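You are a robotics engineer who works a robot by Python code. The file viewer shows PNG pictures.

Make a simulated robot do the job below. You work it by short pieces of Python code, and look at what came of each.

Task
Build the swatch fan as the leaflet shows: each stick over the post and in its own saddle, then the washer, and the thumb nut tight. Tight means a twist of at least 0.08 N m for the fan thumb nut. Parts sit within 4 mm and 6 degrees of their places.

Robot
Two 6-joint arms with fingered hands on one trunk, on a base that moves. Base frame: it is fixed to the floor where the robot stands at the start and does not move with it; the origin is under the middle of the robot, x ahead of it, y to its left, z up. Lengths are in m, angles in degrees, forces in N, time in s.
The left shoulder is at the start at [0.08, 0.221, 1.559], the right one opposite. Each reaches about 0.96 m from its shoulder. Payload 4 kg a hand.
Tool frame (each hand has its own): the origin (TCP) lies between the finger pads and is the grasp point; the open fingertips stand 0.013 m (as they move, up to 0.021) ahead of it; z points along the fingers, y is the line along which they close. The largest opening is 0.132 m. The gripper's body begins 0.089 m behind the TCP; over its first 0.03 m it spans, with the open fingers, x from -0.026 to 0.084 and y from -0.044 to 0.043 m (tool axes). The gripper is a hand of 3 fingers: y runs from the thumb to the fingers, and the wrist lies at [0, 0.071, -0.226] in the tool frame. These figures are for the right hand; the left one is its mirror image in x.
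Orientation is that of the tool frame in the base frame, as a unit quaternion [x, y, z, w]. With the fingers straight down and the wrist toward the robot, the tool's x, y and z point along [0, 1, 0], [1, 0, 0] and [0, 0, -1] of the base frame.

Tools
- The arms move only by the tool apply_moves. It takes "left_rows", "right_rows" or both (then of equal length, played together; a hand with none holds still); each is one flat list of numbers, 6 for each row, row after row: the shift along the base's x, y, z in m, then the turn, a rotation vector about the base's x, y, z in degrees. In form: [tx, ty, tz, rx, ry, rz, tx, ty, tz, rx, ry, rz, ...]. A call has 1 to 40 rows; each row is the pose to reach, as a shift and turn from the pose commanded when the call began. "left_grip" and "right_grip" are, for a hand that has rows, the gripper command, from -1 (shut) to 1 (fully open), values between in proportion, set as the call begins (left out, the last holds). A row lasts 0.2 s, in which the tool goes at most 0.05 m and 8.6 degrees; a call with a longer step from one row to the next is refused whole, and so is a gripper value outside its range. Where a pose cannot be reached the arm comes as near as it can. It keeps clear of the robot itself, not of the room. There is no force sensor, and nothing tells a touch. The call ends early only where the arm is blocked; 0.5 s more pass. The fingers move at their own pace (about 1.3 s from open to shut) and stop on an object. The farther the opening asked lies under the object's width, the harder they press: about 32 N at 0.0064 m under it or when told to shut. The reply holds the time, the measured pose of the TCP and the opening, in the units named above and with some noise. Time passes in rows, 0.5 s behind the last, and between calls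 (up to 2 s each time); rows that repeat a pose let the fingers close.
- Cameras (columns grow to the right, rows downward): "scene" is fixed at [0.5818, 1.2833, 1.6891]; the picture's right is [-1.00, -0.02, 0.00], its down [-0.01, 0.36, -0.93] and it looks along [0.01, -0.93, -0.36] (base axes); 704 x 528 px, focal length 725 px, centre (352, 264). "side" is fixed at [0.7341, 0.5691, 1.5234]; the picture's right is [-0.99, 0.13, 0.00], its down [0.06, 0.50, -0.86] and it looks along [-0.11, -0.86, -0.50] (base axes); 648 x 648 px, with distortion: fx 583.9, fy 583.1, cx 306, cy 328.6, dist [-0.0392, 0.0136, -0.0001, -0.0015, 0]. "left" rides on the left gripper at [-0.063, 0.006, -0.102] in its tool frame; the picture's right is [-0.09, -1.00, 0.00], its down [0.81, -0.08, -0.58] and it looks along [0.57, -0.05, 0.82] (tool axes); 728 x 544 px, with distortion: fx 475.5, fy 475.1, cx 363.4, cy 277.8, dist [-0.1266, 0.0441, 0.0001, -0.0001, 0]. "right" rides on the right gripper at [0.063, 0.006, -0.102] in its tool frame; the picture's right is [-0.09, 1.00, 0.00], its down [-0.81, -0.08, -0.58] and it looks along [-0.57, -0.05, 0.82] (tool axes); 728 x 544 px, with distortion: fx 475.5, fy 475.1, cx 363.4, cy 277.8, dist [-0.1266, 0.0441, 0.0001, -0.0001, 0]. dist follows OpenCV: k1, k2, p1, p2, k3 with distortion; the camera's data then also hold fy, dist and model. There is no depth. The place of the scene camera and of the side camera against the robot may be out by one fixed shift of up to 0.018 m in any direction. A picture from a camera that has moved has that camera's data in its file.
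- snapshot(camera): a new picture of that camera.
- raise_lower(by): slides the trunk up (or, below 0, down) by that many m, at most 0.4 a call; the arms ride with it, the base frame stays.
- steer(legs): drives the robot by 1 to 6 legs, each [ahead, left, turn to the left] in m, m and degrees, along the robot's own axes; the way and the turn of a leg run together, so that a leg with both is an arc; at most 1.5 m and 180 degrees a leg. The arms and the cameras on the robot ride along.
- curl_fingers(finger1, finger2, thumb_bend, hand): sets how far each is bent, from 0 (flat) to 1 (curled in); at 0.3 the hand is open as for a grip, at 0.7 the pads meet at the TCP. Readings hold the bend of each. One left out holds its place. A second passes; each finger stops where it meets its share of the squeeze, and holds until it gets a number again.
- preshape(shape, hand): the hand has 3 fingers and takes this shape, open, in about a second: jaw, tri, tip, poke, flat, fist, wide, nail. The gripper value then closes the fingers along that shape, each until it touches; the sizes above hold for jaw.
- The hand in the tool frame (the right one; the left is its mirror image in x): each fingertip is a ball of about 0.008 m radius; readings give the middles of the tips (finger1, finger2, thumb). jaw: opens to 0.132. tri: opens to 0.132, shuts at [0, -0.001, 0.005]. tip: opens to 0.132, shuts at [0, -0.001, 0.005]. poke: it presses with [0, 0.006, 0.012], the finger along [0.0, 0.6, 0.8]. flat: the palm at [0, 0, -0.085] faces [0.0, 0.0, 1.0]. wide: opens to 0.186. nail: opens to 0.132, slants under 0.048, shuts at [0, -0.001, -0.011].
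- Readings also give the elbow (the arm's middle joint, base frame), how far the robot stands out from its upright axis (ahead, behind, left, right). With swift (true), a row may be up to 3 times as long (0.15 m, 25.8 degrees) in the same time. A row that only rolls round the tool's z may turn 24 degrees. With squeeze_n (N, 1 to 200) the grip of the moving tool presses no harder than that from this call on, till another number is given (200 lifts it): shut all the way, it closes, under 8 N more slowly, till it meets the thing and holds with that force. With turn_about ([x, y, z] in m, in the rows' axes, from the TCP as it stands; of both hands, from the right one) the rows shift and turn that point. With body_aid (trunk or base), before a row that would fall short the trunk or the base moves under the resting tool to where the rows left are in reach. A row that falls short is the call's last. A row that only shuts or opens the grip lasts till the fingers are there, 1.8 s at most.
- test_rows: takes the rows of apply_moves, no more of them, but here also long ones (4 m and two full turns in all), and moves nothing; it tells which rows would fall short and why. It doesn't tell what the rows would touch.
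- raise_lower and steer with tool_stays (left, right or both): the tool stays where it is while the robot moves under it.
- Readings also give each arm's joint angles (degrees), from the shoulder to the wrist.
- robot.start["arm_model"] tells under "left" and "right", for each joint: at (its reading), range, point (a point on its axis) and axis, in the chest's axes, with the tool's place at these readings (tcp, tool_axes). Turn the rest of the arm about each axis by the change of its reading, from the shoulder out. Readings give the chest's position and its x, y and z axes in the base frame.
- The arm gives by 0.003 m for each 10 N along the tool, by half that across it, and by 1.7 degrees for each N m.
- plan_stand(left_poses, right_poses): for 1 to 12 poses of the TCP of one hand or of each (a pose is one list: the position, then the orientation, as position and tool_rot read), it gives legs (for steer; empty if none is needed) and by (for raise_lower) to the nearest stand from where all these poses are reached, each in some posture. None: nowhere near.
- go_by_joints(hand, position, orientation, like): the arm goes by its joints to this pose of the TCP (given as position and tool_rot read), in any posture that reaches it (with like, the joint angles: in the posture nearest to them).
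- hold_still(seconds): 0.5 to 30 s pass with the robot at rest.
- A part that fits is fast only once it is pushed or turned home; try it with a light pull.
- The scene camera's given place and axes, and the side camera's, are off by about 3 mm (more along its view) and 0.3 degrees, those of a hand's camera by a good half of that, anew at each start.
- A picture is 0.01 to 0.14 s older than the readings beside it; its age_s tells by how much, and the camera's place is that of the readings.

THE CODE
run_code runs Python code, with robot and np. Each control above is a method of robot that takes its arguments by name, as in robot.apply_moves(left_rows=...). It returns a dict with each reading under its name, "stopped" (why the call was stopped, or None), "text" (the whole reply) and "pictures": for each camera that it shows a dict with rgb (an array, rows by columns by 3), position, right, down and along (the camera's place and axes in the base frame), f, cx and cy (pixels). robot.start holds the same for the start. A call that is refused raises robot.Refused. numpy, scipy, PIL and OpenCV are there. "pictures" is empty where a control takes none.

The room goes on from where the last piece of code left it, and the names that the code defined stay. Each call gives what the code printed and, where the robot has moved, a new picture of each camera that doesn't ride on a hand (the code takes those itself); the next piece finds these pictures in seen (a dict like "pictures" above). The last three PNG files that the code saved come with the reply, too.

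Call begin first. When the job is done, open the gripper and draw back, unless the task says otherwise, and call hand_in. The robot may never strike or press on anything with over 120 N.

Request:
begin()

```text
The code runs in /workdir/runs/start0.
time_s: 0.0
left_position: [0.6741, 0.0106, 1.1356]
left_tool_rot: [0.707, 0.707, 0.001, 0.001]
left_gripper_width: 0.1319
left_shape: jaw
left_bend: [0.3, 0.3, 0.3]
left_fingertips: [[-0.0128, 0.0746, 0.0047], [0.0122, 0.0742, 0.0047], [-0.0008, -0.0754, 0.0041]]
left_joint angles: [-17.4, 72.0, 0.0, 4.9, 12.3, -114.7, 18.7]
left_elbow: [0.4307, 0.1081, 1.4797]
right_position: [0.2466, -0.6128, 0.9412]
right_tool_rot: [0.707, 0.707, -0.001, -0.001]
right_gripper_width: 0.1319
right_shape: jaw
right_bend: [0.3, 0.3, 0.3]
right_fingertips: [[0.0119, 0.0745, 0.005], [-0.0123, 0.0742, 0.0057], [-0.0006, -0.0759, 0.0045]]
right_joint angles: [59.0, 11.6, 0.0, 79.8, -35.9, -110.4, -66.0]
right_elbow: [0.1382, -0.3169, 1.2002]
trunk travel left (down, up): [-0.811, 0.029]
robot x, y, heading: [0.003, 0.0004, 0.1]
stands out: [0.807, 0.29, 0.308, 0.664]
chest position: [0.0044, -0.003, 1.5589]
chest axes: [[1.0, 0.0, -0.0028], [0.0, 1.0, 0.0015], [0.0028, -0.0015, 1.0]]
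at 0 s; pictures: scene, side
```

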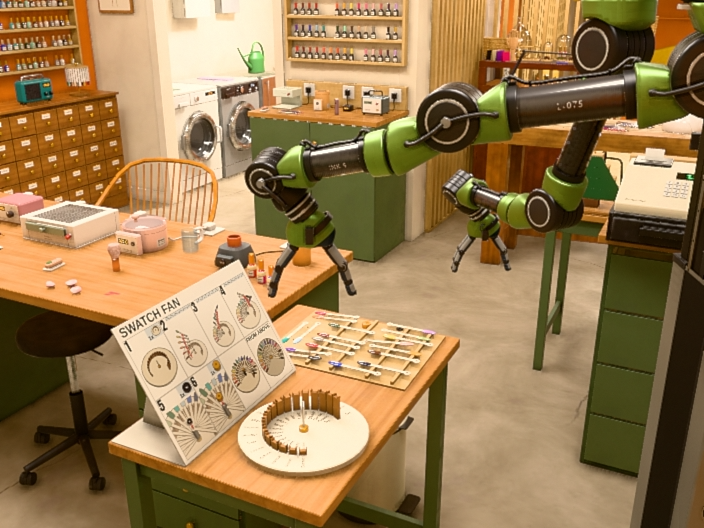

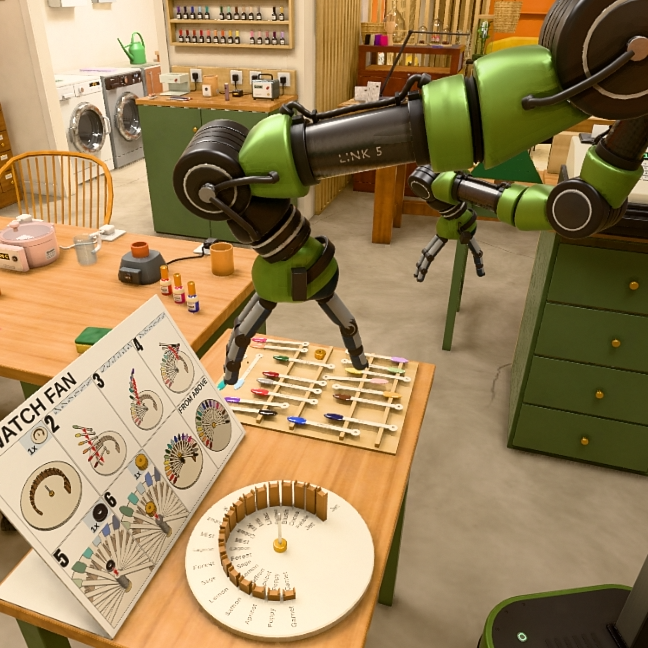

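```python
import os, json
from PIL import Image
import cv2
print(os.getcwd())
print(robot.start.keys())
print(robot.start['arm_model'])
print({k:(v.keys()) for k,v in robot.start['pictures'].items()})
r=robot.snapshot(camera='left')
p=r['pictures']['left']
print({k:v for k,v in p.items() if k!='rgb'})
Image.fromarray(p['rgb']).save('l.png')
s=robot.start['pictures']['side']['rgb']
Image.fromarray(s[280:648,0:460]).resize((1380,1104),Image.LANCZOS).save('s.png')
```

```text
/workdir/runs/start0
dict_keys(['stopped', 'text', 'time_s', 'left_position', 'left_tool_rot', 'left_gripper_width', 'left_shape', 'left_bend', 'left_fingertips', 'left_joint angles', 'left_elbow', 'right_position', 'right_tool_rot', 'right_gripper_width', 'right_shape', 'right_bend', 'right_fingertips', 'right_joint angles', 'right_elbow', 'trunk travel left (down, up)', 'robot x, y, heading', 'stands out', 'chest position', 'chest axes', 'pictures', 'arm_model'])
{'left': {'at': [-17.44, 71.99, 0.0, 4.86, 12.25, -114.72, 18.74], 'range': [[-107.0, 107.0], [-66.0, 124.0], [0.0, 0.0], [2.0, 147.0], [-164.0, 164.0], [-115.0, 115.0], [-172.0, 172.0]], 'point': [[0.0753, 0.2234, 0.1036], [0.0756, 0.2232, 0.0], [0.1777, 0.1911, -0.0344], [0.4272, 0.1127, -0.0787], [0.5208, 0.0833, -0.1402], [0.737, 0.0153, -0.1925], [0.6924, 0.0151, -0.2464]], 'axis': [[-0.0028, 0.0015, 1.0], [-0.2997, -0.954, 0.0006], [0.0, 0.0, 0.0], [-0.2997, -0.954, 0.0006], [-0.9296, 0.2922, 0.2246], [-0.2474, -0.9465, 0.2073], [0.6369, 0.0024, 0.7709]], 'slides': [False, False, False, False, False, False, False], 'tcp': [0.6681, 0.0146, -0.4186], 'tool_axes': [[-0.0004, 1.0, -0.0029], [1.0, 0.0004, 0.0077], [0.0077, -0.0028, -1.0]]}, 'right': {'at': [58.97, 11.56, 0.0, 79.76, -35.91, -110.36, -66.03], 'range': [[-107.0, 107.0], [-66.0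, 124.0], [0.0, 0.0], [2.0, 147.0], [-164.0, 164.0], [-115.0, 115.0], [-172.0, 172.0]], 'point': [[0.0753, -0.2183, 0.1043], [0.0756, -0.2185, 0.0007], [0.0875, -0.2379, -0.1095], [0.1345, -0.3153, -0.3588], [0.1915, -0.4098, -0.3939], [0.3113, -0.609, -0.3879], [0.2666, -0.6091, -0.4417]], 'axis': [[0.0028, -0.0015, -1.0], [-0.8569, -0.5155, -0.0016], [0.0, 0.0, 0.0], [-0.8569, -0.5155, -0.0016], [0.5153, -0.8566, 0.0258], [-0.7027, -0.4051, 0.5849], [-0.6393, -0.0016, -0.769]], 'slides': [False, False, False, False, False, False, False], 'tcp': [0.2416, -0.6095, -0.6138], 'tool_axes': [[0.0, 1.0, -0.002], [1.0, 0.0, 0.0046], [0.0046, -0.002, -1.0]]}}
{'scene': dict_keys(['position', 'right', 'down', 'along', 'f', 'cx', 'cy', 'age_s', 'rgb']), 'right': dict_keys(['position', 'right', 'down', 'along', 'f', 'cx', 'cy', 'fy', 'dist', 'model', 'age_s', 'rgb']), 'left': dict_keys(['position', 'right', 'down', 'along', 'f', 'cx', 'cy', 'fy', 'dist', 'model', 'age_s', 'rgb']), 'side': dict_keys(['position', 'right', 'down', 'along', 'f', 'cx', 'cy', 'fy', 'dist', 'model', 'age_s', 'rgb'])}
{'position': array([ 0.6799, -0.0513,  1.2382]), 'right': array([-0.9957, -0.0928, -0.002 ]), 'down': array([-0.0771,  0.8151,  0.5741]), 'along': array([-0.0516,  0.5718, -0.8188]), 'f': 475.5, 'cx': 363.4, 'cy': 277.8, 'fy': 475.1, 'dist': array([-1.266e-01,  4.410e-02,  1.000e-04, -1.000e-04,  0.000e+00]), 'model': 'radial', 'age_s': 0.111}
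at 0 s; pictures: l.png, s.png
```

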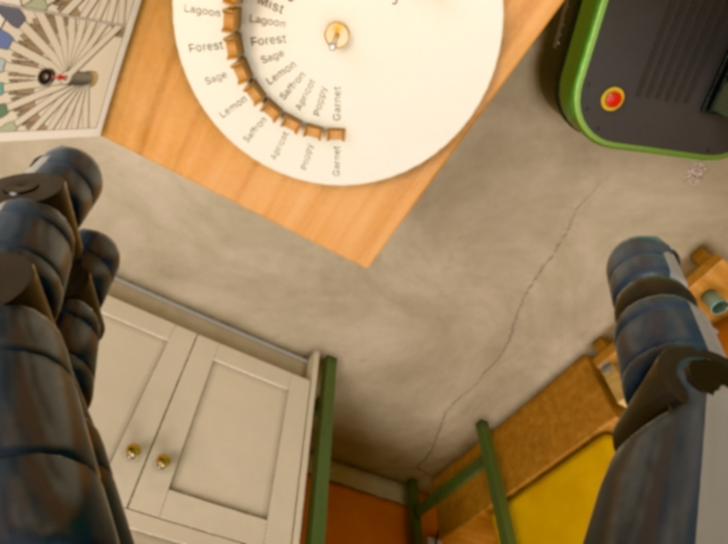

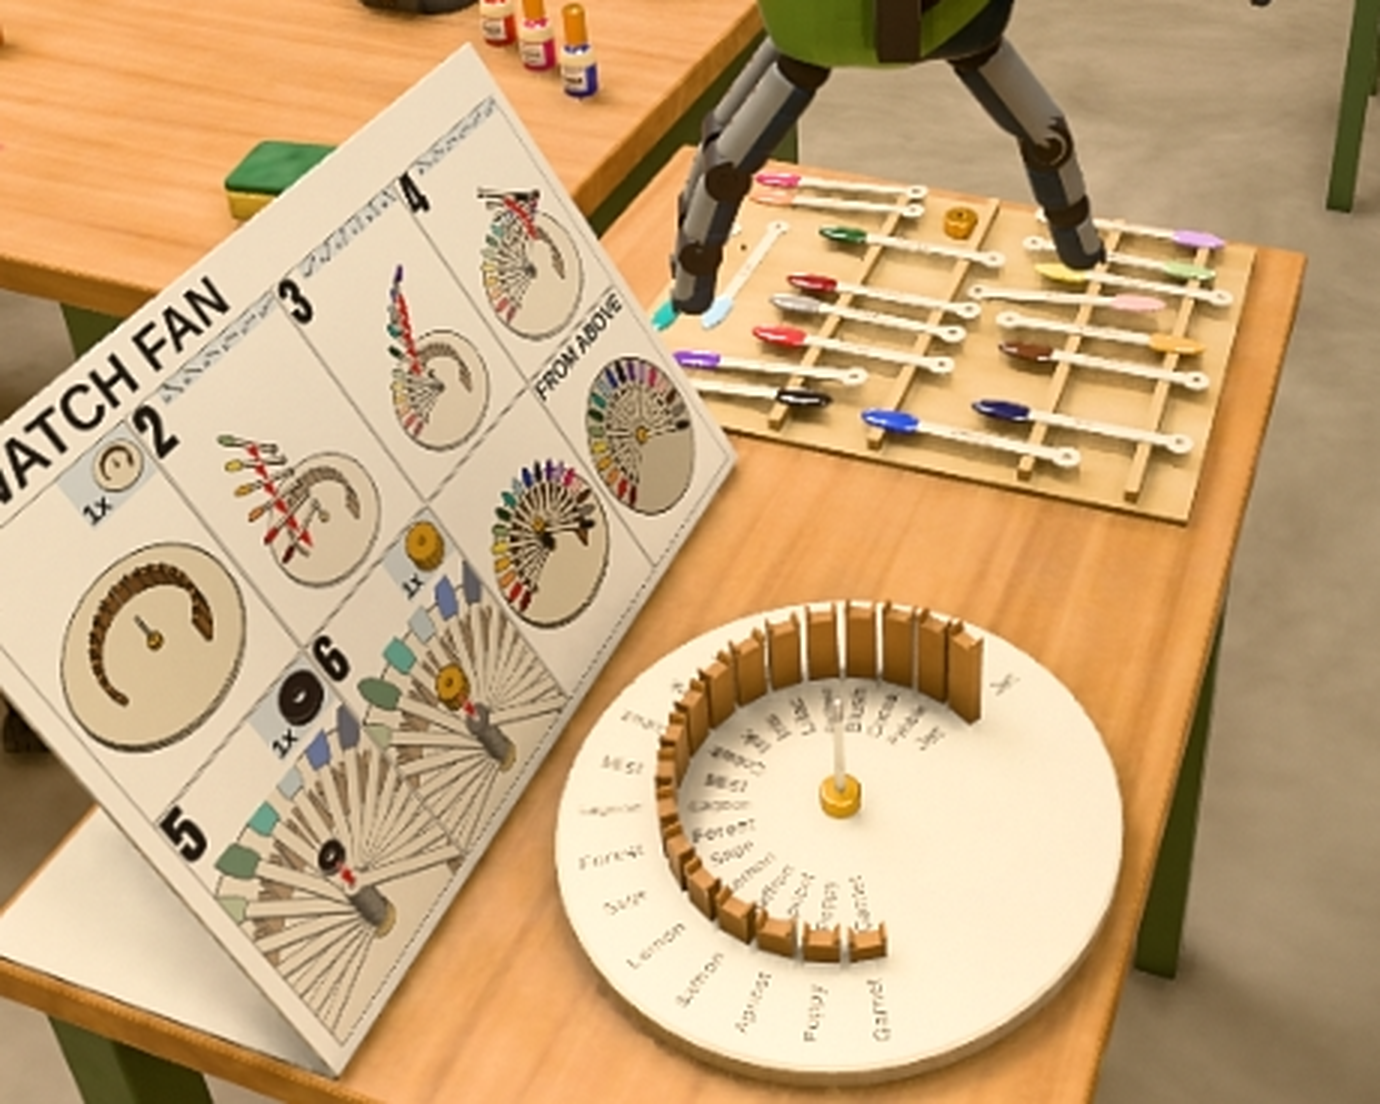

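```python
from scipy.spatial.transform import Rotation as Rot
from PIL import ImageDraw
np.set_printoptions(precision=4,suppress=True,linewidth=150)
def Kof(p): return np.array([[p['f'],0,p['cx']],[0,p.get('fy',p['f']),p['cy']],[0,0,1.]])
def Dof(p): return np.array(p.get('dist',np.zeros(5)),float)
def Rof(p):
    M=np.array([p['right'],p['down'],p['along']],float).T
    u,s,vt=np.linalg.svd(M); return u@vt
def ray(p,uv):
    uv=np.array(uv,float).reshape(-1,1,2)
    n=cv2.undistortPointsIter(uv,Kof(p),Dof(p),None,None,(cv2.TERM_CRITERIA_COUNT|cv2.TERM_CRITERIA_EPS,50,1e-10)).reshape(-1,2)
    d=np.c_[n,np.ones(len(n))]@Rof(p).T
    return d/np.linalg.norm(d,axis=1)[:,None]
def proj(p,X):
    X=np.array(X,float).reshape(-1,3)
    c=(X-p['position'])@Rof(p)
    uv,_=cv2.projectPoints(c,np.zeros(3),np.zeros(3),Kof(p),Dof(p))
    return uv.reshape(-1,2)
def onz(p,uv,z):
    d=ray(p,uv); o=np.array(p['position'])
    return o+d*((z-o[2])/d[:,2])[:,None]
def tri(obs):
    A=np.zeros((3,3));b=np.zeros(3)
    for p,uv in obs:
        d=ray(p,uv)[0];M=np.eye(3)-np.outer(d,d);A+=M;b+=M@p['position']
    X=np.linalg.solve(A,b)
    return X,[np.round(proj(p,X)[0]-uv,1) for p,uv in obs]
P0=robot.start['pictures']
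print(tri([(P0['side'],(280,546)),(p,(337,35))]))
print(tri([(P0['side'],(280,546)),(P0['scene'],(303.5,428))]))
print(tri([(P0['side'],(320,354)),(P0['scene'],(366,324))]))
for uv in [(435,364),(395,454),(246,433),(113,636),(0,598),(229,331),(156,294)]:
    print(uv,onz(P0['side'],uv,0.88))
print(tri([(P0['side'],(157,294)),(P0['scene'],(239,260))]))
print(tri([(P0['side'],(246,433)),(P0['scene'],(296,369))]))
print(tri([(P0['side'],(113,637)),(P0['scene'],(185,466))]))
print(tri([(P0['side'],(435,364)),(P0['scene'],(460,338))]))
Image.fromarray(P0['right']['rgb']).save('r.png')
```

```text
(array([0.6981, 0.0019, 0.8302]), [array([ 1., -0.]), array([-1.8, -0.3])])
(array([0.7009, 0.0081, 0.8373]), [array([-0.7,  0.4]), array([ 0.5, -0.2])])
(array([ 0.5708, -0.4817,  0.8407]), [array([-0.5,  0.5]), array([ 0.4, -0.4])])
(435, 364) [[ 0.3572 -0.3574  0.88  ]]
(395, 454) [[ 0.5032 -0.1133  0.88  ]]
(246, 433) [[ 0.7382 -0.1955  0.88  ]]
(113, 636) [[0.905  0.1461 0.88  ]]
(0, 598) [[1.0512 0.0794 0.88  ]]
(229, 331) [[ 0.7619 -0.54    0.88  ]]
(156, 294) [[ 0.937  -0.7429  0.88  ]]
(array([ 0.8761, -0.3421,  1.0754]), [array([-1.5,  0.6]), array([ 1.1, -0.4])])
(array([ 0.7399, -0.2583,  0.8264]), [array([-0.7,  0.4]), array([ 0.6, -0.2])])
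(array([0.926 , 0.1011, 0.809 ]), [array([-1.8,  0.3]), array([1.2, 0. ])])
(array([ 0.3227, -0.4431,  0.8197]), [array([-0.2,  0.3]), array([ 0.2, -0.2])])
at 0 s; pictures: r.png
```

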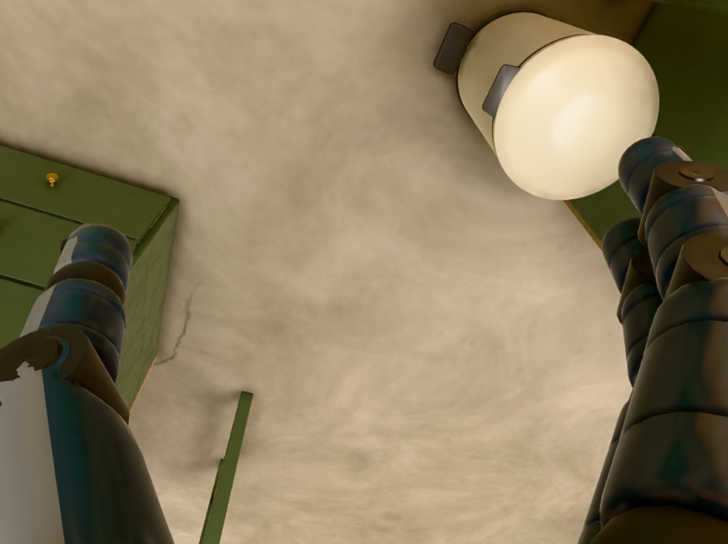

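```python
ST={'r':robot.start}
LOG=[]
def upd(r):
    ST['r']=r
    if r.get('stopped'): print('STOPPED:',r['stopped'])
    return r
def pose(h):
    r=ST['r']; return np.array(r[h+'_position']),Rot.from_quat(r[h+'_tool_rot'])
CMD={h:pose(h) for h in('left','right')}
def Rdown(yaw):  # yaw: rotation about base z from the start pose (tool y along base x)
    return Rot.from_euler('z',yaw,degrees=True)*Rot.from_matrix(np.array([[0,1,0],[1,0,0],[0,0,-1.]]).T)
def mkrows(h,wps,step=0.04,astep=7.5,start=None):
    p0,R0=start if start else CMD[h]
    rows=[];pp,RR=p0,R0
    for p1,R1 in wps:
        p1=np.array(p1,float)
        rv=(R1*RR.inv()).as_rotvec()
        n=max(1,int(np.ceil(np.linalg.norm(p1-pp)/step-1e-9)),int(np.ceil(np.degrees(np.linalg.norm(rv))/astep-1e-9)))
        for i in range(1,n+1):
            rows.append((pp+(p1-pp)*i/n,Rot.from_rotvec(rv*i/n)*RR))
        pp,RR=p1,R1
    return rows
def flat(rows,p0,R0):
    return [float(x) for p,R in rows for x in np.r_[p-p0,np.degrees((R*R0.inv()).as_rotvec())]]
def test(h,wps,**k):
    rows=mkrows(h,wps,step=10,astep=60)
    r=robot.test_rows(**{h+'_rows':flat(rows,*CMD[h])})
    return r['text']
pl,Rl=CMD['left']
print(test('left',[((0.66,-0.10,1.10),Rdown(0))]))
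print(test('left',[((0.66,-0.10,1.0),Rdown(0))]))
print(test('left',[((0.66,-0.10,1.10),Rdown(-90))]))
print(test('right',[((0.25,-0.5,1.10),Rdown(0)),((0.5,-0.25,1.10),Rdown(0))]))
print(onz(p,[(367,265),(103,135),(563,0)],0.81))
```

```text
left hand would fall short: row 1 (row 1: joint 5 at its end (1 is at the shoulder); short by 0.107 m and 0.0 degrees; no clear posture reaches the last pose from here; it does with the tool turned by [0.0, -30.0, 0.0] degrees about the base axes; with body_aid the robot looks for a place from which the rows are in reach)
left fingertips at the last pose, as now bent (base frame): [[0.731, -0.11, 1.097], [0.731, -0.086, 1.097], [0.582, -0.098, 1.098]]
left hand would fall short: row 1 (row 1: joint 5 at its end (1 is at the shoulder); short by 0.165 m and 0.0 degrees; no clear posture reaches the last pose from here; it does with the base 0.6 m ahead and 0.0 to the left; with body_aid the robot looks for a place from which the rows are in reach)
left fingertips at the last pose, as now bent (base frame): [[0.731, -0.11, 0.997], [0.731, -0.086, 0.997], [0.582, -0.098, 0.998]]
left hand would fall short: row 1, 2 (row 1: joint 5 at its end (1 is at the shoulder); short by 0.054 m and 42.0 degrees; the last pose is in reach with the trunk moved by -0.05 m; with body_aid the robot looks for a place from which the rows are in reach)
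left fingertips at the last pose, as now bent (base frame): [[0.645, -0.172, 1.097], [0.669, -0.172, 1.097], [0.657, -0.023, 1.098]]
right hand would fall short: row 1, 2 (row 1: joint 5 at its end (1 is at the shoulder); short by 0.163 m and 0.0 degrees; no clear posture reaches the last pose from here; it does with the base 0.424 m ahead and 0.424 to the left; with body_aid the robot looks for a place from which the rows are in reach)
right fingertips at the last pose, as now bent (base frame): [[0.573, -0.237, 1.096], [0.573, -0.261, 1.096], [0.424, -0.249, 1.097]]
[[ 0.6506  0.2306  0.81  ]
 [ 0.9133  0.1066  0.81  ]
 [ 0.5168 -0.0427  0.81  ]]
at 0 s; pictures: scene, side
```

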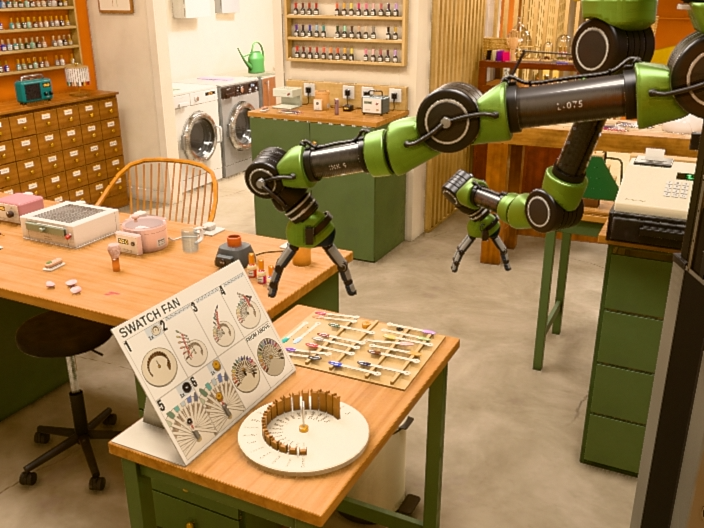

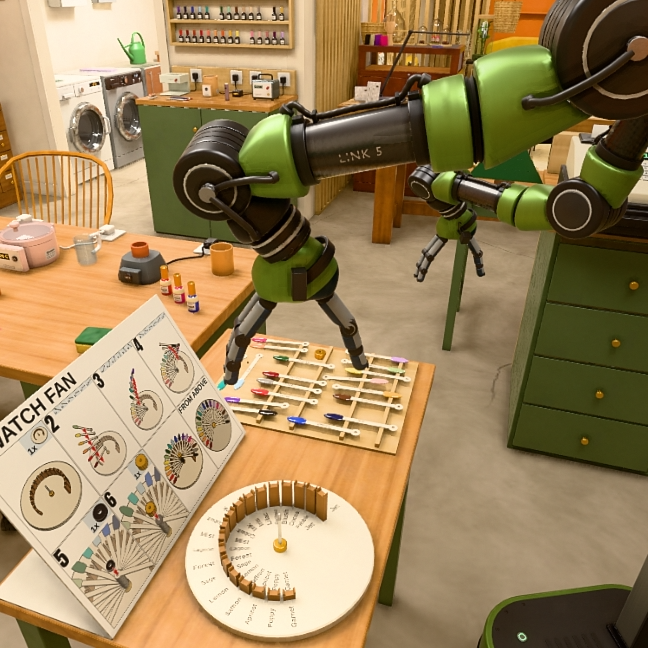

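```python
from scipy.optimize import least_squares
AM=robot.start['arm_model']
def rod(a,t):
    K=np.array([[0,-a[2],a[1]],[a[2],0,-a[0]],[-a[1],a[0],0]]);return np.eye(3)+np.sin(t)*K+(1-np.cos(t))*K@K
class Arm:
    def __init__(s,h):
        m=AM[h];s.at=np.array(m['at']);s.rng=np.array(m['range']);s.pt=np.array(m['point']);s.ax=np.array(m['axis'])
        for i in(0,1,3,4,5,6): s.ax[i]/=np.linalg.norm(s.ax[i])
        s.tcp=np.array(m['tcp']);s.T=np.array(m['tool_axes']).T
        u,_,v=np.linalg.svd(s.T);s.T=u@v
        s.idx=[0,1,3,4,5,6]
    def fk(s,q,full=False):
        R=np.eye(3);t=np.zeros(3);P=[];A=[]
        for i in s.idx:
            P.append(R@s.pt[i]+t);A.append(R@s.ax[i])
            Ri=rod(s.ax[i],np.radians(q[i]-s.at[i]));ti=s.pt[i]-Ri@s.pt[i]
            t=R@ti+t;R=R@Ri
        if full: return R@s.tcp+t,R@s.T,np.array(P),np.array(A)
        return R@s.tcp+t,R@s.T
    def ik(s,p,Rm,q0,it=40):
        q=np.array(q0,float)
        for k in range(it):
            x,R,P,A=s.fk(q,True)
            e=np.r_[p-x,0.3*Rot.from_matrix(Rm@R.T).as_rotvec()]
            if np.linalg.norm(e)<1e-5: return q,True
            J=np.r_[np.cross(A,x-P).T,0.3*A.T]
            dq=np.degrees(np.linalg.solve(J.T@J+1e-6*np.eye(6),J.T@e))
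            m=np.abs(dq).max()
            if m>25:dq*=25/m
            q[s.idx]+=dq
            q[3]=max(q[3],-5)
        return q,np.linalg.norm(e)<1e-4
    def margin(s,q):
        return min(min(q[i]-s.rng[i,0],s.rng[i,1]-q[i]) for i in s.idx)
    def sols(s,p,Rm):
        out=[]
        q,ok=s.ik(p,Rm,[0,25,0,55,20,-60,0],60)
        if not ok: q,ok=s.ik(p,Rm,[0,25,0,55,-60,60,0],60)
        if not ok: return []
        w=lambda a:(a+180)%360-180
        q=w(q);q2=q.copy();q2[4]=w(q[4]+180);q2[5]=-q[5];q2[6]=w(q[6]+180)
        q2,ok=s.ik(p,Rm,q2)
        return sorted([q,q2],key=lambda q:q[5])
ARM={h:Arm(h) for h in('left','right')}
for h in ARM:
  sy=0.221 if h=='left' else -0.221
  for (x,y) in [(0.42,0),(0.42,0.2),(0.42,-0.2)]:
    print(h,x,y)
    for yaw in range(0,360,30):
        S=ARM[h].sols(np.array([0.076+x,sy+y,0.87-1.585]),Rdown(yaw).as_matrix())
        print('  ',yaw,[ (np.round(q).astype(int).tolist(),round(ARM[h].margin(q))) for q in S])
```

```text
left 0.42 0
   0 [([0, 24, 0, 44, 0, -108, 0], 7), ([0, 24, 0, 44, -180, 108, -180], -16)]
   30 [([4, 22, 0, 47, 17, -106, 25], 9), ([4, 22, 0, 47, -163, 106, -155], 1)]
   60 [([7, 17, 0, 55, 31, -98, 50], 17), ([7, 17, 0, 55, -149, 98, -130], 15)]
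   90 [([9, 10, 0, 64, 40, -84, 73], 31), ([9, 10, 0, 64, -140, 84, -107], 24)]
   120 [([9, 4, 0, 72, 41, -66, 97], 49), ([9, 4, 0, 72, -139, 66, -83], 25)]
   150 [([5, 0, 0, 77, 31, -47, 129], 43), ([5, 0, 0, 77, -149, 47, -51], 15)]
   180 [([0, -2, 0, 79, 0, -37, -180], -8), ([0, -2, 0, 79, 180, 37, 0], -16)]
   210 [([-6, 0, 0, 77, -31, -47, -129], 43), ([-6, 0, 0, 77, 149, 47, 51], 15)]
   240 [([-9, 4, 0, 72, -41, -66, -97], 49), ([-9, 4, 0, 72, 139, 66, 83], 25)]
   270 [([-10, 11, 0, 64, -40, -84, -73], 31), ([-10, 11, 0, 64, 140, 84, 107], 24)]
   300 [([-8, 17, 0, 55, -31, -98, -49], 17), ([-8, 17, 0, 55, 149, 98, 131], 15)]
   330 [([-4, 22, 0, 47, -17, -106, -25], 9), ([-4, 22, 0, 47, 163, 106, 155], 1)]
left 0.42 0.2
   0 [([22, 41, 0, 13, -14, -92, -18], 11), ([22, 40, 0, 14, 166, 92, 162], -2)]
   30 []
   60 [([30, 35, 0, 24, 19, -95, 26], 20), ([30, 35, 0, 24, -161, 95, -154], 3)]
   90 [([33, 26, 0, 41, 33, -91, 51], 24), ([33, 26, 0, 41, -147, 91, -129], 17)]
   120 [([34, 18, 0, 54, 41, -78, 75], 37), ([34, 18, 0, 54, -139, 78, -105], 25)]
   150 [([33, 11, 0, 63, 41, -61, 101], 54), ([33, 11, 0, 63, -139, 61, -79], 25)]
   180 [([30, 6, 0, 69, 28, -43, 135], 37), ([30, 6, 0, 69, -152, 43, -45], 12)]
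   210 [([25, 5, 0, 71, -6, -36, -171], 1), ([25, 5, 0, 71, 174, 36, 9], -10)]
   240 [([20, 7, 0, 68, -34, -48, -123], 49), ([20, 7, 0, 68, 146, 48, 57], 18)]
   270 [([17, 13, 0, 61, -42, -67, -92], 48), ([17, 13, 0, 61, 138, 67, 88], 26)]
   300 [([17, 20, 0, 50, -39, -83, -67], 32), ([17, 20, 0, 50, 141, 83, 113], 23)]
   330 [([19, 29, 0, 36, -29, -93, -43], 22), ([19, 29, 0, 36, 151, 93, 137], 13)]
left 0.42 -0.2
   0 []
   30 [([-19, 29, 0, 35, 29, -93, 43], 22), ([-19, 29, 0, 35, -151, 93, -137], 13)]
   60 [([-17, 21, 0, 49, 39, -83, 68], 32), ([-17, 21, 0, 49, -141, 83, -112], 23)]
   90 [([-17, 13, 0, 60, 42, -66, 92], 49), ([-17, 13, 0, 60, -138, 66, -88], 26)]
   120 [([-20, 8, 0, 68, 34, -48, 123], 49), ([-20, 8, 0, 68, -146, 48, -57], 18)]
   150 [([-25, 5, 0, 70, 6, -36, 172], 0), ([-25, 5, 0, 70, -174, 36, -8], -10)]
   180 [([-30, 7, 0, 69, -28, -43, -135], 37), ([-30, 7, 0, 69, 152, 43, 45], 12)]
   210 [([-33, 11, 0, 63, -41, -61, -100], 54), ([-33, 11, 0, 63, 139, 61, 80], 25)]
   240 [([-34, 18, 0, 53, -41, -78, -74], 37), ([-34, 18, 0, 53, 139, 78, 106], 25)]
   270 [([-33, 27, 0, 40, -33, -91, -50], 24), ([-33, 27, 0, 40, 147, 91, 130], 17)]
   300 [([-30, 37, 0, 21, -19, -94, -25], 19), ([-30, 37, 0, 21, 161, 94, 155], 3)]
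   330 []
right 0.42 0
   0 [([0, 24, 0, 44, 0, -108, 0], 7), ([0, 24, 0, 44, 180, 108, 180], -16)]
   30 [([-4, 22, 0, 47, -17, -105, -25], 10), ([-4, 22, 0, 47, 163, 105, 155], 1)]
   60 [([-7, 17, 0, 55, -31, -98, -50], 17), ([-7, 17, 0, 55, 149, 98, 130], 15)]
   90 [([-9, 11, 0, 64, -40, -84, -73], 31), ([-9, 11, 0, 64, 140, 84, 107], 24)]
   120 [([-9, 4, 0, 72, -41, -66, -97], 49), ([-9, 4, 0, 72, 139, 66, 83], 25)]
   150 [([-5, 0, 0, 77, -31, -47, -129], 43), ([-5, 0, 0, 77, 149, 47, 51], 15)]
   180 [([0, -2, 0, 79, 0, -37, 179], -7), ([0, -2, 0, 79, -180, 37, -1], -16)]
   210 [([6, 0, 0, 77, 31, -47, 129], 43), ([6, 0, 0, 77, -149, 47, -51], 15)]
   240 [([9, 4, 0, 71, 41, -66, 97], 49), ([9, 4, 0, 71, -139, 66, -83], 25)]
   270 [([10, 11, 0, 63, 40, -84, 72], 31), ([10, 11, 0, 63, -140, 84, -108], 24)]
   300 [([8, 17, 0, 54, 31, -98, 49], 17), ([8, 17, 0, 54, -149, 98, -131], 15)]
   330 [([4, 22, 0, 47, 17, -106, 25], 9), ([4, 22, 0, 47, -163, 106, -155], 1)]
right 0.42 0.2
   0 []
   30 []
   60 [([-30, 36, 0, 23, -19, -95, -26], 20), ([-30, 36, 0, 23, 161, 95, 154], 3)]
   90 [([-33, 26, 0, 40, -33, -91, -51], 24), ([-33, 26, 0, 40, 147, 91, 129], 17)]
   120 [([-34, 18, 0, 53, -41, -78, -75], 37), ([-34, 18, 0, 53, 139, 78, 105], 25)]
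   150 [([-33, 11, 0, 63, -41, -61, -101], 54), ([-33, 11, 0, 63, 139, 61, 79], 25)]
   180 [([-30, 6, 0, 69, -28, -43, -135], 37), ([-30, 6, 0, 69, 152, 43, 45], 12)]
   210 [([-24, 5, 0, 71, 6, -36, 171], 1), ([-24, 5, 0, 71, -174, 36, -9], -10)]
   240 [([-20, 7, 0, 68, 34, -48, 123], 49), ([-20, 7, 0, 68, -146, 48, -57], 18)]
   270 [([-17, 13, 0, 60, 42, -67, 92], 48), ([-17, 13, 0, 60, -138, 67, -88], 26)]
   300 [([-17, 20, 0, 49, 39, -83, 67], 32), ([-17, 20, 0, 49, -141, 83, -113], 23)]
   330 [([-19, 29, 0, 35, 29, -93, 43], 22), ([-19, 29, 0, 35, -151, 93, -137], 13)]
right 0.42 -0.2
   0 []
   30 [([19, 29, 0, 35, -29, -93, -43], 22), ([19, 29, 0, 35, 151, 93, 137], 13)]
   60 [([17, 21, 0, 49, -39, -83, -67], 32), ([17, 21, 0, 49, 141, 83, 113], 23)]
   90 [([17, 13, 0, 60, -42, -66, -92], 49), ([17, 13, 0, 60, 138, 66, 88], 26)]
   120 [([20, 8, 0, 67, -34, -48, -123], 49), ([20, 8, 0, 67, 146, 48, 57], 18)]
   150 [([25, 5, 0, 70, -5, -36, -172], 0), ([25, 5, 0, 70, 174, 36, 8], -10)]
   180 [([30, 7, 0, 69, 28, -43, 135], 37), ([30, 7, 0, 69, -152, 43, -45], 12)]
   210 [([34, 11, 0, 62, 41, -61, 100], 54), ([34, 11, 0, 62, -139, 61, -80], 25)]
   240 [([34, 18, 0, 52, 41, -78, 74], 37), ([34, 18, 0, 52, -139, 78, -106], 25)]
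   270 [([33, 27, 0, 39, 33, -91, 50], 24), ([33, 27, 0, 39, -147, 91, -130], 17)]
   300 [([30, 37, 0, 20, 19, -93, 25], 18), ([30, 37, 0, 20, -161, 93, -155], 3)]
   330 []
at 0 s; pictures: none, as the robot has not moved
```

```python
print('floor pts',onz(p,[(335,440),(305,470),(412,482),(483,422),(600,360),(700,255)],0.0))
for z in (0.2,0.3,0.35):
    print(z,onz(p,[(563,100),(590,140),(728,158),(580,0)],z))
print(tri([(P0['side'],(521,637)),(p,(612,98))]))
print('side base',onz(P0['side'],[(482,648),(490,612),(520,597),(630,587)],0.3))
print('scene floor',onz(P0['scene'],[(580,463),(640,476),(538,370),(430,528),(410,503)],0.0))
print('side floor',onz(P0['side'],[(385,603),(507,447),(648,472),(446,350)],0.0))
print('right cam',onz(P0['right'],[(178,200),(160,360),(245,392)],0.0))
```

```text
floor pts [[ 0.644   1.6669  0.    ]
 [ 0.7683  1.9105  0.    ]
 [ 0.2646  1.963   0.    ]
 [ 0.0414  1.493   0.    ]
 [-0.3186  1.1056  0.    ]
 [-0.4799  0.6199  0.    ]]
0.2 [[ 0.2258  0.1618  0.2   ]
 [ 0.1346  0.2416  0.2   ]
 [-0.2264  0.2401  0.2   ]
 [ 0.2504 -0.035   0.2   ]]
0.3 [[ 0.2695  0.1412  0.3   ]
 [ 0.1871  0.2134  0.3   ]
 [-0.1391  0.212   0.3   ]
 [ 0.2918 -0.0366  0.3   ]]
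0.35 [[ 0.2914  0.131   0.35  ]
 [ 0.2134  0.1993  0.35  ]
 [-0.0955  0.198   0.35  ]
 [ 0.3125 -0.0374  0.35  ]]
(array([0.3289, 0.0649, 0.6169]), [array([-6.8,  3.7]), array([9.9, 1.4])])
side base [[ 0.2638 -0.1052  0.3   ]
 [ 0.2133 -0.1846  0.3   ]
 [ 0.1282 -0.2116  0.3   ]
 [-0.1458 -0.1996  0.3   ]]
scene floor [[-0.2464 -1.0276  0.    ]
 [-0.4462 -0.9526  0.    ]
 [-0.2467 -1.7408  0.    ]
 [ 0.3521 -0.665  -0.    ]
 [ 0.4115 -0.7894  0.    ]]
side floor [[ 0.3756 -0.4379  0.    ]
 [-0.2535 -1.0275 -0.    ]
 [-0.7167 -0.8256  0.    ]
 [-0.251  -1.7374  0.    ]]
right cam [[-0.2481 -1.0046  0.    ]
 [-0.4833 -1.5357  0.    ]
 [-0.2461 -1.7006  0.    ]]
at 0 s; pictures: none, as the robot has not moved
```

```python
def show(r=None):
    r=r or ST['r']
    for k in r:
        if k not in('pictures','text','arm_model'): print(k,r[k])
r=upd(robot.raise_lower(by=0.025))
r=upd(robot.steer(legs=[[0,0.356,0],[0,0,-26],[0.28,0,0]]))
show()
def snap(c,name=None):
    r=robot.snapshot(camera=c); q=r['pictures'][c]
    if 'left_position' in r: ST['r']=r
    if name: Image.fromarray(q['rgb']).save(name)
    return q
a=snap('left','l.png');b=snap('right','r.png')
```

```text
stopped None
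time_s 7.3
left_position [0.8609, -0.0546, 1.161]
left_tool_rot [0.848, 0.529, 0.001, 0.001]
left_gripper_width 0.1319
left_shape jaw
left_bend [0.3, 0.3, 0.3]
left_fingertips [[-0.0128, 0.0746, 0.0047], [0.0122, 0.0742, 0.0047], [-0.0008, -0.0754, 0.0041]]
left_joint angles [-17.5, 72.2, 0.0, 4.6, 12.2, -114.7, 18.8]
left_elbow [0.6878, 0.142, 1.5026]
right_position [0.2042, -0.4271, 0.9662]
right_tool_rot [0.848, 0.529, 0.0, -0.001]
right_gripper_width 0.1319
right_shape jaw
right_bend [0.3, 0.3, 0.3]
right_fingertips [[0.0119, 0.0745, 0.005], [-0.0123, 0.0742, 0.0057], [-0.0006, -0.0759, 0.0045]]
right_joint angles [59.0, 11.6, 0.0, 79.9, -36.0, -110.5, -66.2]
right_elbow [0.2365, -0.1136, 1.223]
trunk travel left (down, up) [-0.835, 0.005]
robot x, y, heading [0.2511, 0.2347, -26.0]
stands out [0.807, 0.29, 0.308, 0.664]
chest position [0.2542, 0.2272, 1.5829]
chest axes [[0.8981, -0.4398, -0.0023], [0.4398, 0.8981, 0.0015], [0.0014, -0.0024, 1.0]]
at 7 s; pictures: scene, side, l.png, r.png
```

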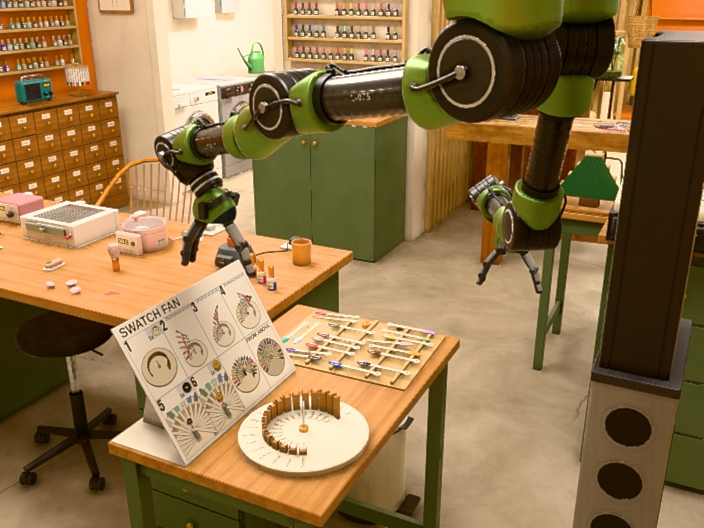

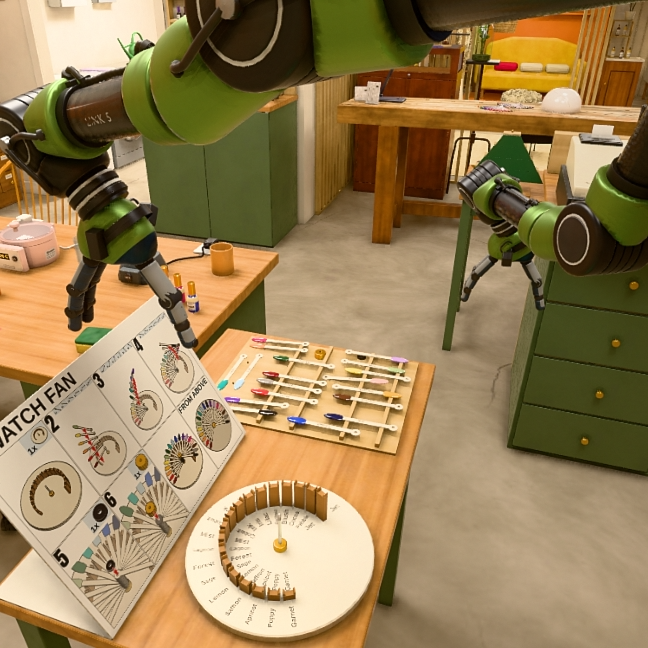

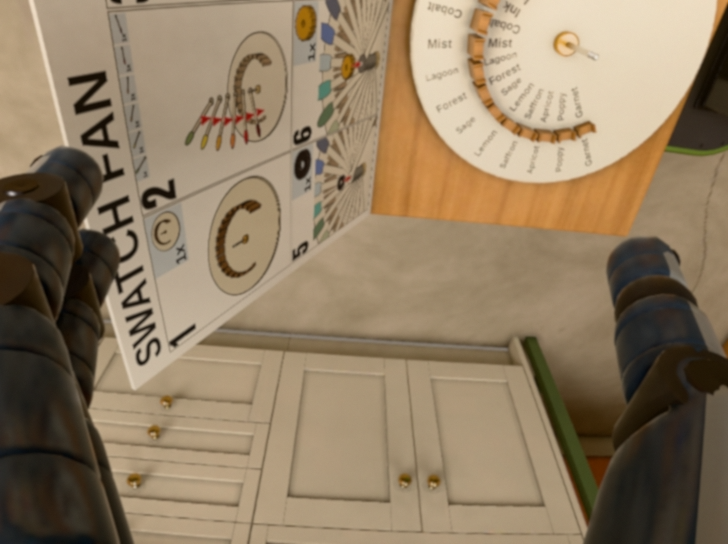

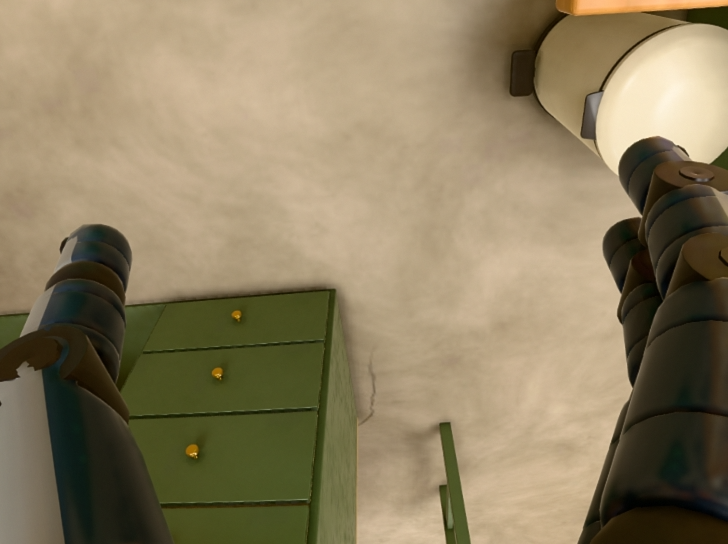

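```python
HD=-26.0
nv=np.array([np.cos(np.radians(HD)),np.sin(np.radians(HD)),0]);tv=np.array([-nv[1],nv[0],0])
def NT(n,t,z): return nv*n+tv*t+np.array([0,0,z])
def toNT(X): X=np.array(X);return np.stack([X@nv,X@tv,X[...,2]],-1)
def chest():
    r=ST['r'];return np.array(r['chest position']),np.array(r['chest axes']).T
def joints(h): return np.array(ST['r'][h+'_joint angles'])
def simrows(h,rows,q=None):
    c,C=chest();q=joints(h) if q is None else q;worst=99;out=[]
    for p_,R_ in rows:
        q2,ok=ARM[h].ik(C.T@(p_-c),C.T@R_.as_matrix(),q)
        m=ARM[h].margin(q2) if ok else -99
        if np.abs(q2-q).max()>40: m=min(m,-50)
        worst=min(worst,m);q=q2;out.append(q2)
    return worst,np.array(out)
def yawof(R):
    y=R.as_matrix()[:,1];return np.degrees(np.arctan2(y[1],y[0]))
def move(h,wps,step=0.04,astep=7.5,minm=1.0,hold=0,force=False,**kw):
    st=pose(h)
    rows=mkrows(h,wps,step,astep,start=st)
    rows+= [rows[-1]]*hold
    w,qs=simrows(h,rows)
    if w<minm and not force:
        print('NOT MOVED margin',w);print(np.round(qs));raise RuntimeError('margin')
    base=st
    for i in range(0,len(rows),40):
        ch=rows[i:i+40]
        k={h+'_rows':flat(ch,*base)}
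        for a,b in kw.items(): k[(h+'_grip') if a=='grip' else a]=b
        r=upd(robot.apply_moves(**k));base=ch[-1]
        if r['stopped']: print(r['text']);raise RuntimeError('stopped')
    p_,R_=pose(h)
    e=p_-rows[-1][0];ea=np.degrees((R_*rows[-1][1].inv()).magnitude())
    if np.linalg.norm(e)>0.003 or ea>1.5: print('off by',e,ea)
    return r
print(toNT(pose('left')[0]),toNT(pose('right')[0]),toNT([0.70,0.004,0.83]))
wps=[(NT(0.80,0.33,1.17),Rdown(-26-30)),(NT(0.72,0.33,1.13),Rdown(-26-60)),(NT(0.66,0.33,1.10),Rdown(-116))]
w,qs=simrows('left',mkrows('left',wps,start=pose('left')));print(w);print(np.round(qs))
```

```text
[0.7977 0.3283 1.161 ] [ 0.3708 -0.2944  0.9662] [0.6274 0.3105 0.83  ]
-281.0692607260285
[[ -18.   62.    0.   26.    8. -127.   13.]
 [ -19.   79.    0.   -5.    3. -110.    4.]
 [ -20.   80.    0.   -5.   -2. -109.   -3.]
 [ -20.   72.    0.    6.   -7. -118.  -11.]
 [ -22.   80.    0.   -5.  -10. -106.  -15.]
 [ -24.  406.    0.   34. -200. -192.  152.]
 [ -25.  405.    0.   55. -204. -226.  140.]
 [ -26.  400.    0.   62. -209. -227.  132.]
 [ -27.  396.    0.   67. -213. -229.  124.]
 [ -29.  393.    0.   72. -217. -231.  116.]
 [ -30.  389.    0.   77. -219. -234.  110.]
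 [ -31.  386.    0.   82. -221. -237.  103.]]
at 7 s; pictures: none, as the robot has not moved
```

```python
def fkw(h,q):
    c,C=chest();x,R=ARM[h].fk(q);return c+C@x,Rot.from_matrix(C@R)
def iksol(h,p_,R_,flip=False):
    c,C=chest();S=ARM[h].sols(C.T@(np.array(p_)-c),C.T@R_.as_matrix())
    return S[1 if flip else 0] if S else None
def jpath(h,q1,n=None):
    q0=joints(h);n=n or max(2,int(np.abs(q1-q0).max()/5)+1)
    return [fkw(h,q0+(q1-q0)*i/n) for i in range(1,n+1)]
q1=iksol('left',NT(0.62,0.33,1.06),Rdown(-116));print(q1)
for p_,R_ in jpath('left',q1): print(toNT(p_),np.round(R_.as_matrix()[:,2],2),round(yawof(R_)))
print(fkw('left',joints('left'))[0]-pose('left')[0],fkw('right',joints('right'))[0]-pose('right')[0])
```

```text
[ -33.8501   19.1794    0.       84.5139  -38.9595 -122.0179  -71.918 ]
[0.7981 0.3228 1.1521] [ 0.02 -0.03 -1.  ] -31
[0.7987 0.3164 1.141 ] [ 0.04 -0.05 -1.  ] -37
[0.7977 0.3105 1.1305] [ 0.05 -0.08 -1.  ] -42
[0.7952 0.305  1.1206] [ 0.05 -0.1  -0.99] -47
[0.7912 0.3001 1.1114] [ 0.06 -0.12 -0.99] -52
[0.7858 0.2959 1.1028] [ 0.06 -0.13 -0.99] -57
[0.7791 0.2925 1.0949] [ 0.06 -0.14 -0.99] -62
[0.771  0.2899 1.0877] [ 0.05 -0.15 -0.99] -67
[0.7617 0.2883 1.0811] [ 0.05 -0.15 -0.99] -72
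[0.7513 0.2876 1.0753] [ 0.04 -0.15 -0.99] -77
[0.7399 0.2879 1.0702] [ 0.03 -0.15 -0.99] -82
[0.7275 0.2894 1.0658] [ 0.03 -0.14 -0.99] -87
[0.7141 0.2919 1.0623] [ 0.02 -0.13 -0.99] -92
[0.7    0.2955 1.0596] [ 0.01 -0.12 -0.99] -96
[0.6852 0.3002 1.0578] [ 0.01 -0.1  -1.  ] -100
[0.6697 0.306  1.0569] [ 0.01 -0.08 -1.  ] -104
[0.6536 0.313  1.057 ] [ 0.   -0.05 -1.  ] -108
[0.637 0.321 1.058] [ 0.   -0.03 -1.  ] -112
[0.62 0.33 1.06] [-0.  0. -1.] -116
[-0.0011  0.0018  0.0029] [-0.0023  0.0018  0.0026]
at 7 s; pictures: none, as the robot has not moved
```

```python
def Rt(axis,a): return Rot.from_rotvec(np.array(axis)*np.radians(a))
def jmove(h,p_,R_,flip=False,dry=False,**kw):
    q1=iksol(h,p_,R_,flip)
    if q1 is None or ARM[h].margin(q1)<1: print('no',q1);raise RuntimeError('unreach')
    path=jpath(h,q1)
    if dry:
        print(np.round(q1))
        for a,b in path: print(toNT(a),np.round(b.as_matrix()[:,2],2),round(yawof(b)))
        return
    # blend the model offset
    pm,Rm=pose(h);p0,R0=fkw(h,joints(h));n=len(path)
    path=[(a+(pm-p0)*(1-(i+1)/n),b) for i,(a,b) in enumerate(path)]
    return move(h,path,step=0.048,astep=8.4,force=True,**kw)
R1=Rt(tv,-24)*Rdown(-116)
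print(R1.as_matrix()[:,2])
jmove('left',NT(0.68,0.31,1.05),R1,dry=True)
```

```text
[ 0.3656 -0.1783 -0.9135]
[ -38.   17.    0.   83.  -46. -106.  -54.]
[0.8004 0.3218 1.1466] [ 0.05 -0.03 -1.  ] -32
[0.8031 0.3143 1.1306] [ 0.09 -0.05 -0.99] -37
[0.8039 0.3073 1.1159] [ 0.12 -0.08 -0.99] -43
[0.8029 0.3008 1.1024] [ 0.15 -0.1  -0.98] -49
[0.8002 0.295  1.0902] [ 0.18 -0.12 -0.98] -55
[0.7957 0.29   1.0793] [ 0.2  -0.14 -0.97] -61
[0.7896 0.286  1.0698] [ 0.22 -0.16 -0.96] -67
[0.782  0.2831 1.0616] [ 0.24 -0.18 -0.95] -73
[0.7729 0.2814 1.0548] [ 0.26 -0.19 -0.95] -79
[0.7625 0.281  1.0494] [ 0.27 -0.2  -0.94] -85
[0.751  0.282  1.0455] [ 0.28 -0.2  -0.94] -91
[0.7383 0.2845 1.0431] [ 0.3  -0.21 -0.93] -97
[0.7248 0.2885 1.0423] [ 0.31 -0.2  -0.93] -102
[0.7105 0.2941 1.0432] [ 0.33 -0.2  -0.92] -107
[0.6955 0.3013 1.0457] [ 0.35 -0.19 -0.92] -112
[0.68 0.31 1.05] [ 0.37 -0.18 -0.91] -116
at 7 s; pictures: none, as the robot has not moved
```

```python
jmove('left',NT(0.68,0.31,1.05),R1)
a=snap('left');LF=[a]
Image.fromarray(a['rgb']).resize((1456,1088),Image.LANCZOS).save('l.png')
print(toNT(pose('left')[0]),joints('left'),ST['r']['chest position'])
```

```text
off by [ 0.1085 -0.0649  0.0507] 68.74983173460869
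[0.806  0.2993 1.1007] [-22.6  70.    0.    0.   -2.3 -99.8   1.1] [0.2543, 0.2268, 1.5814]
at 9 s; pictures: scene, side, l.png
```

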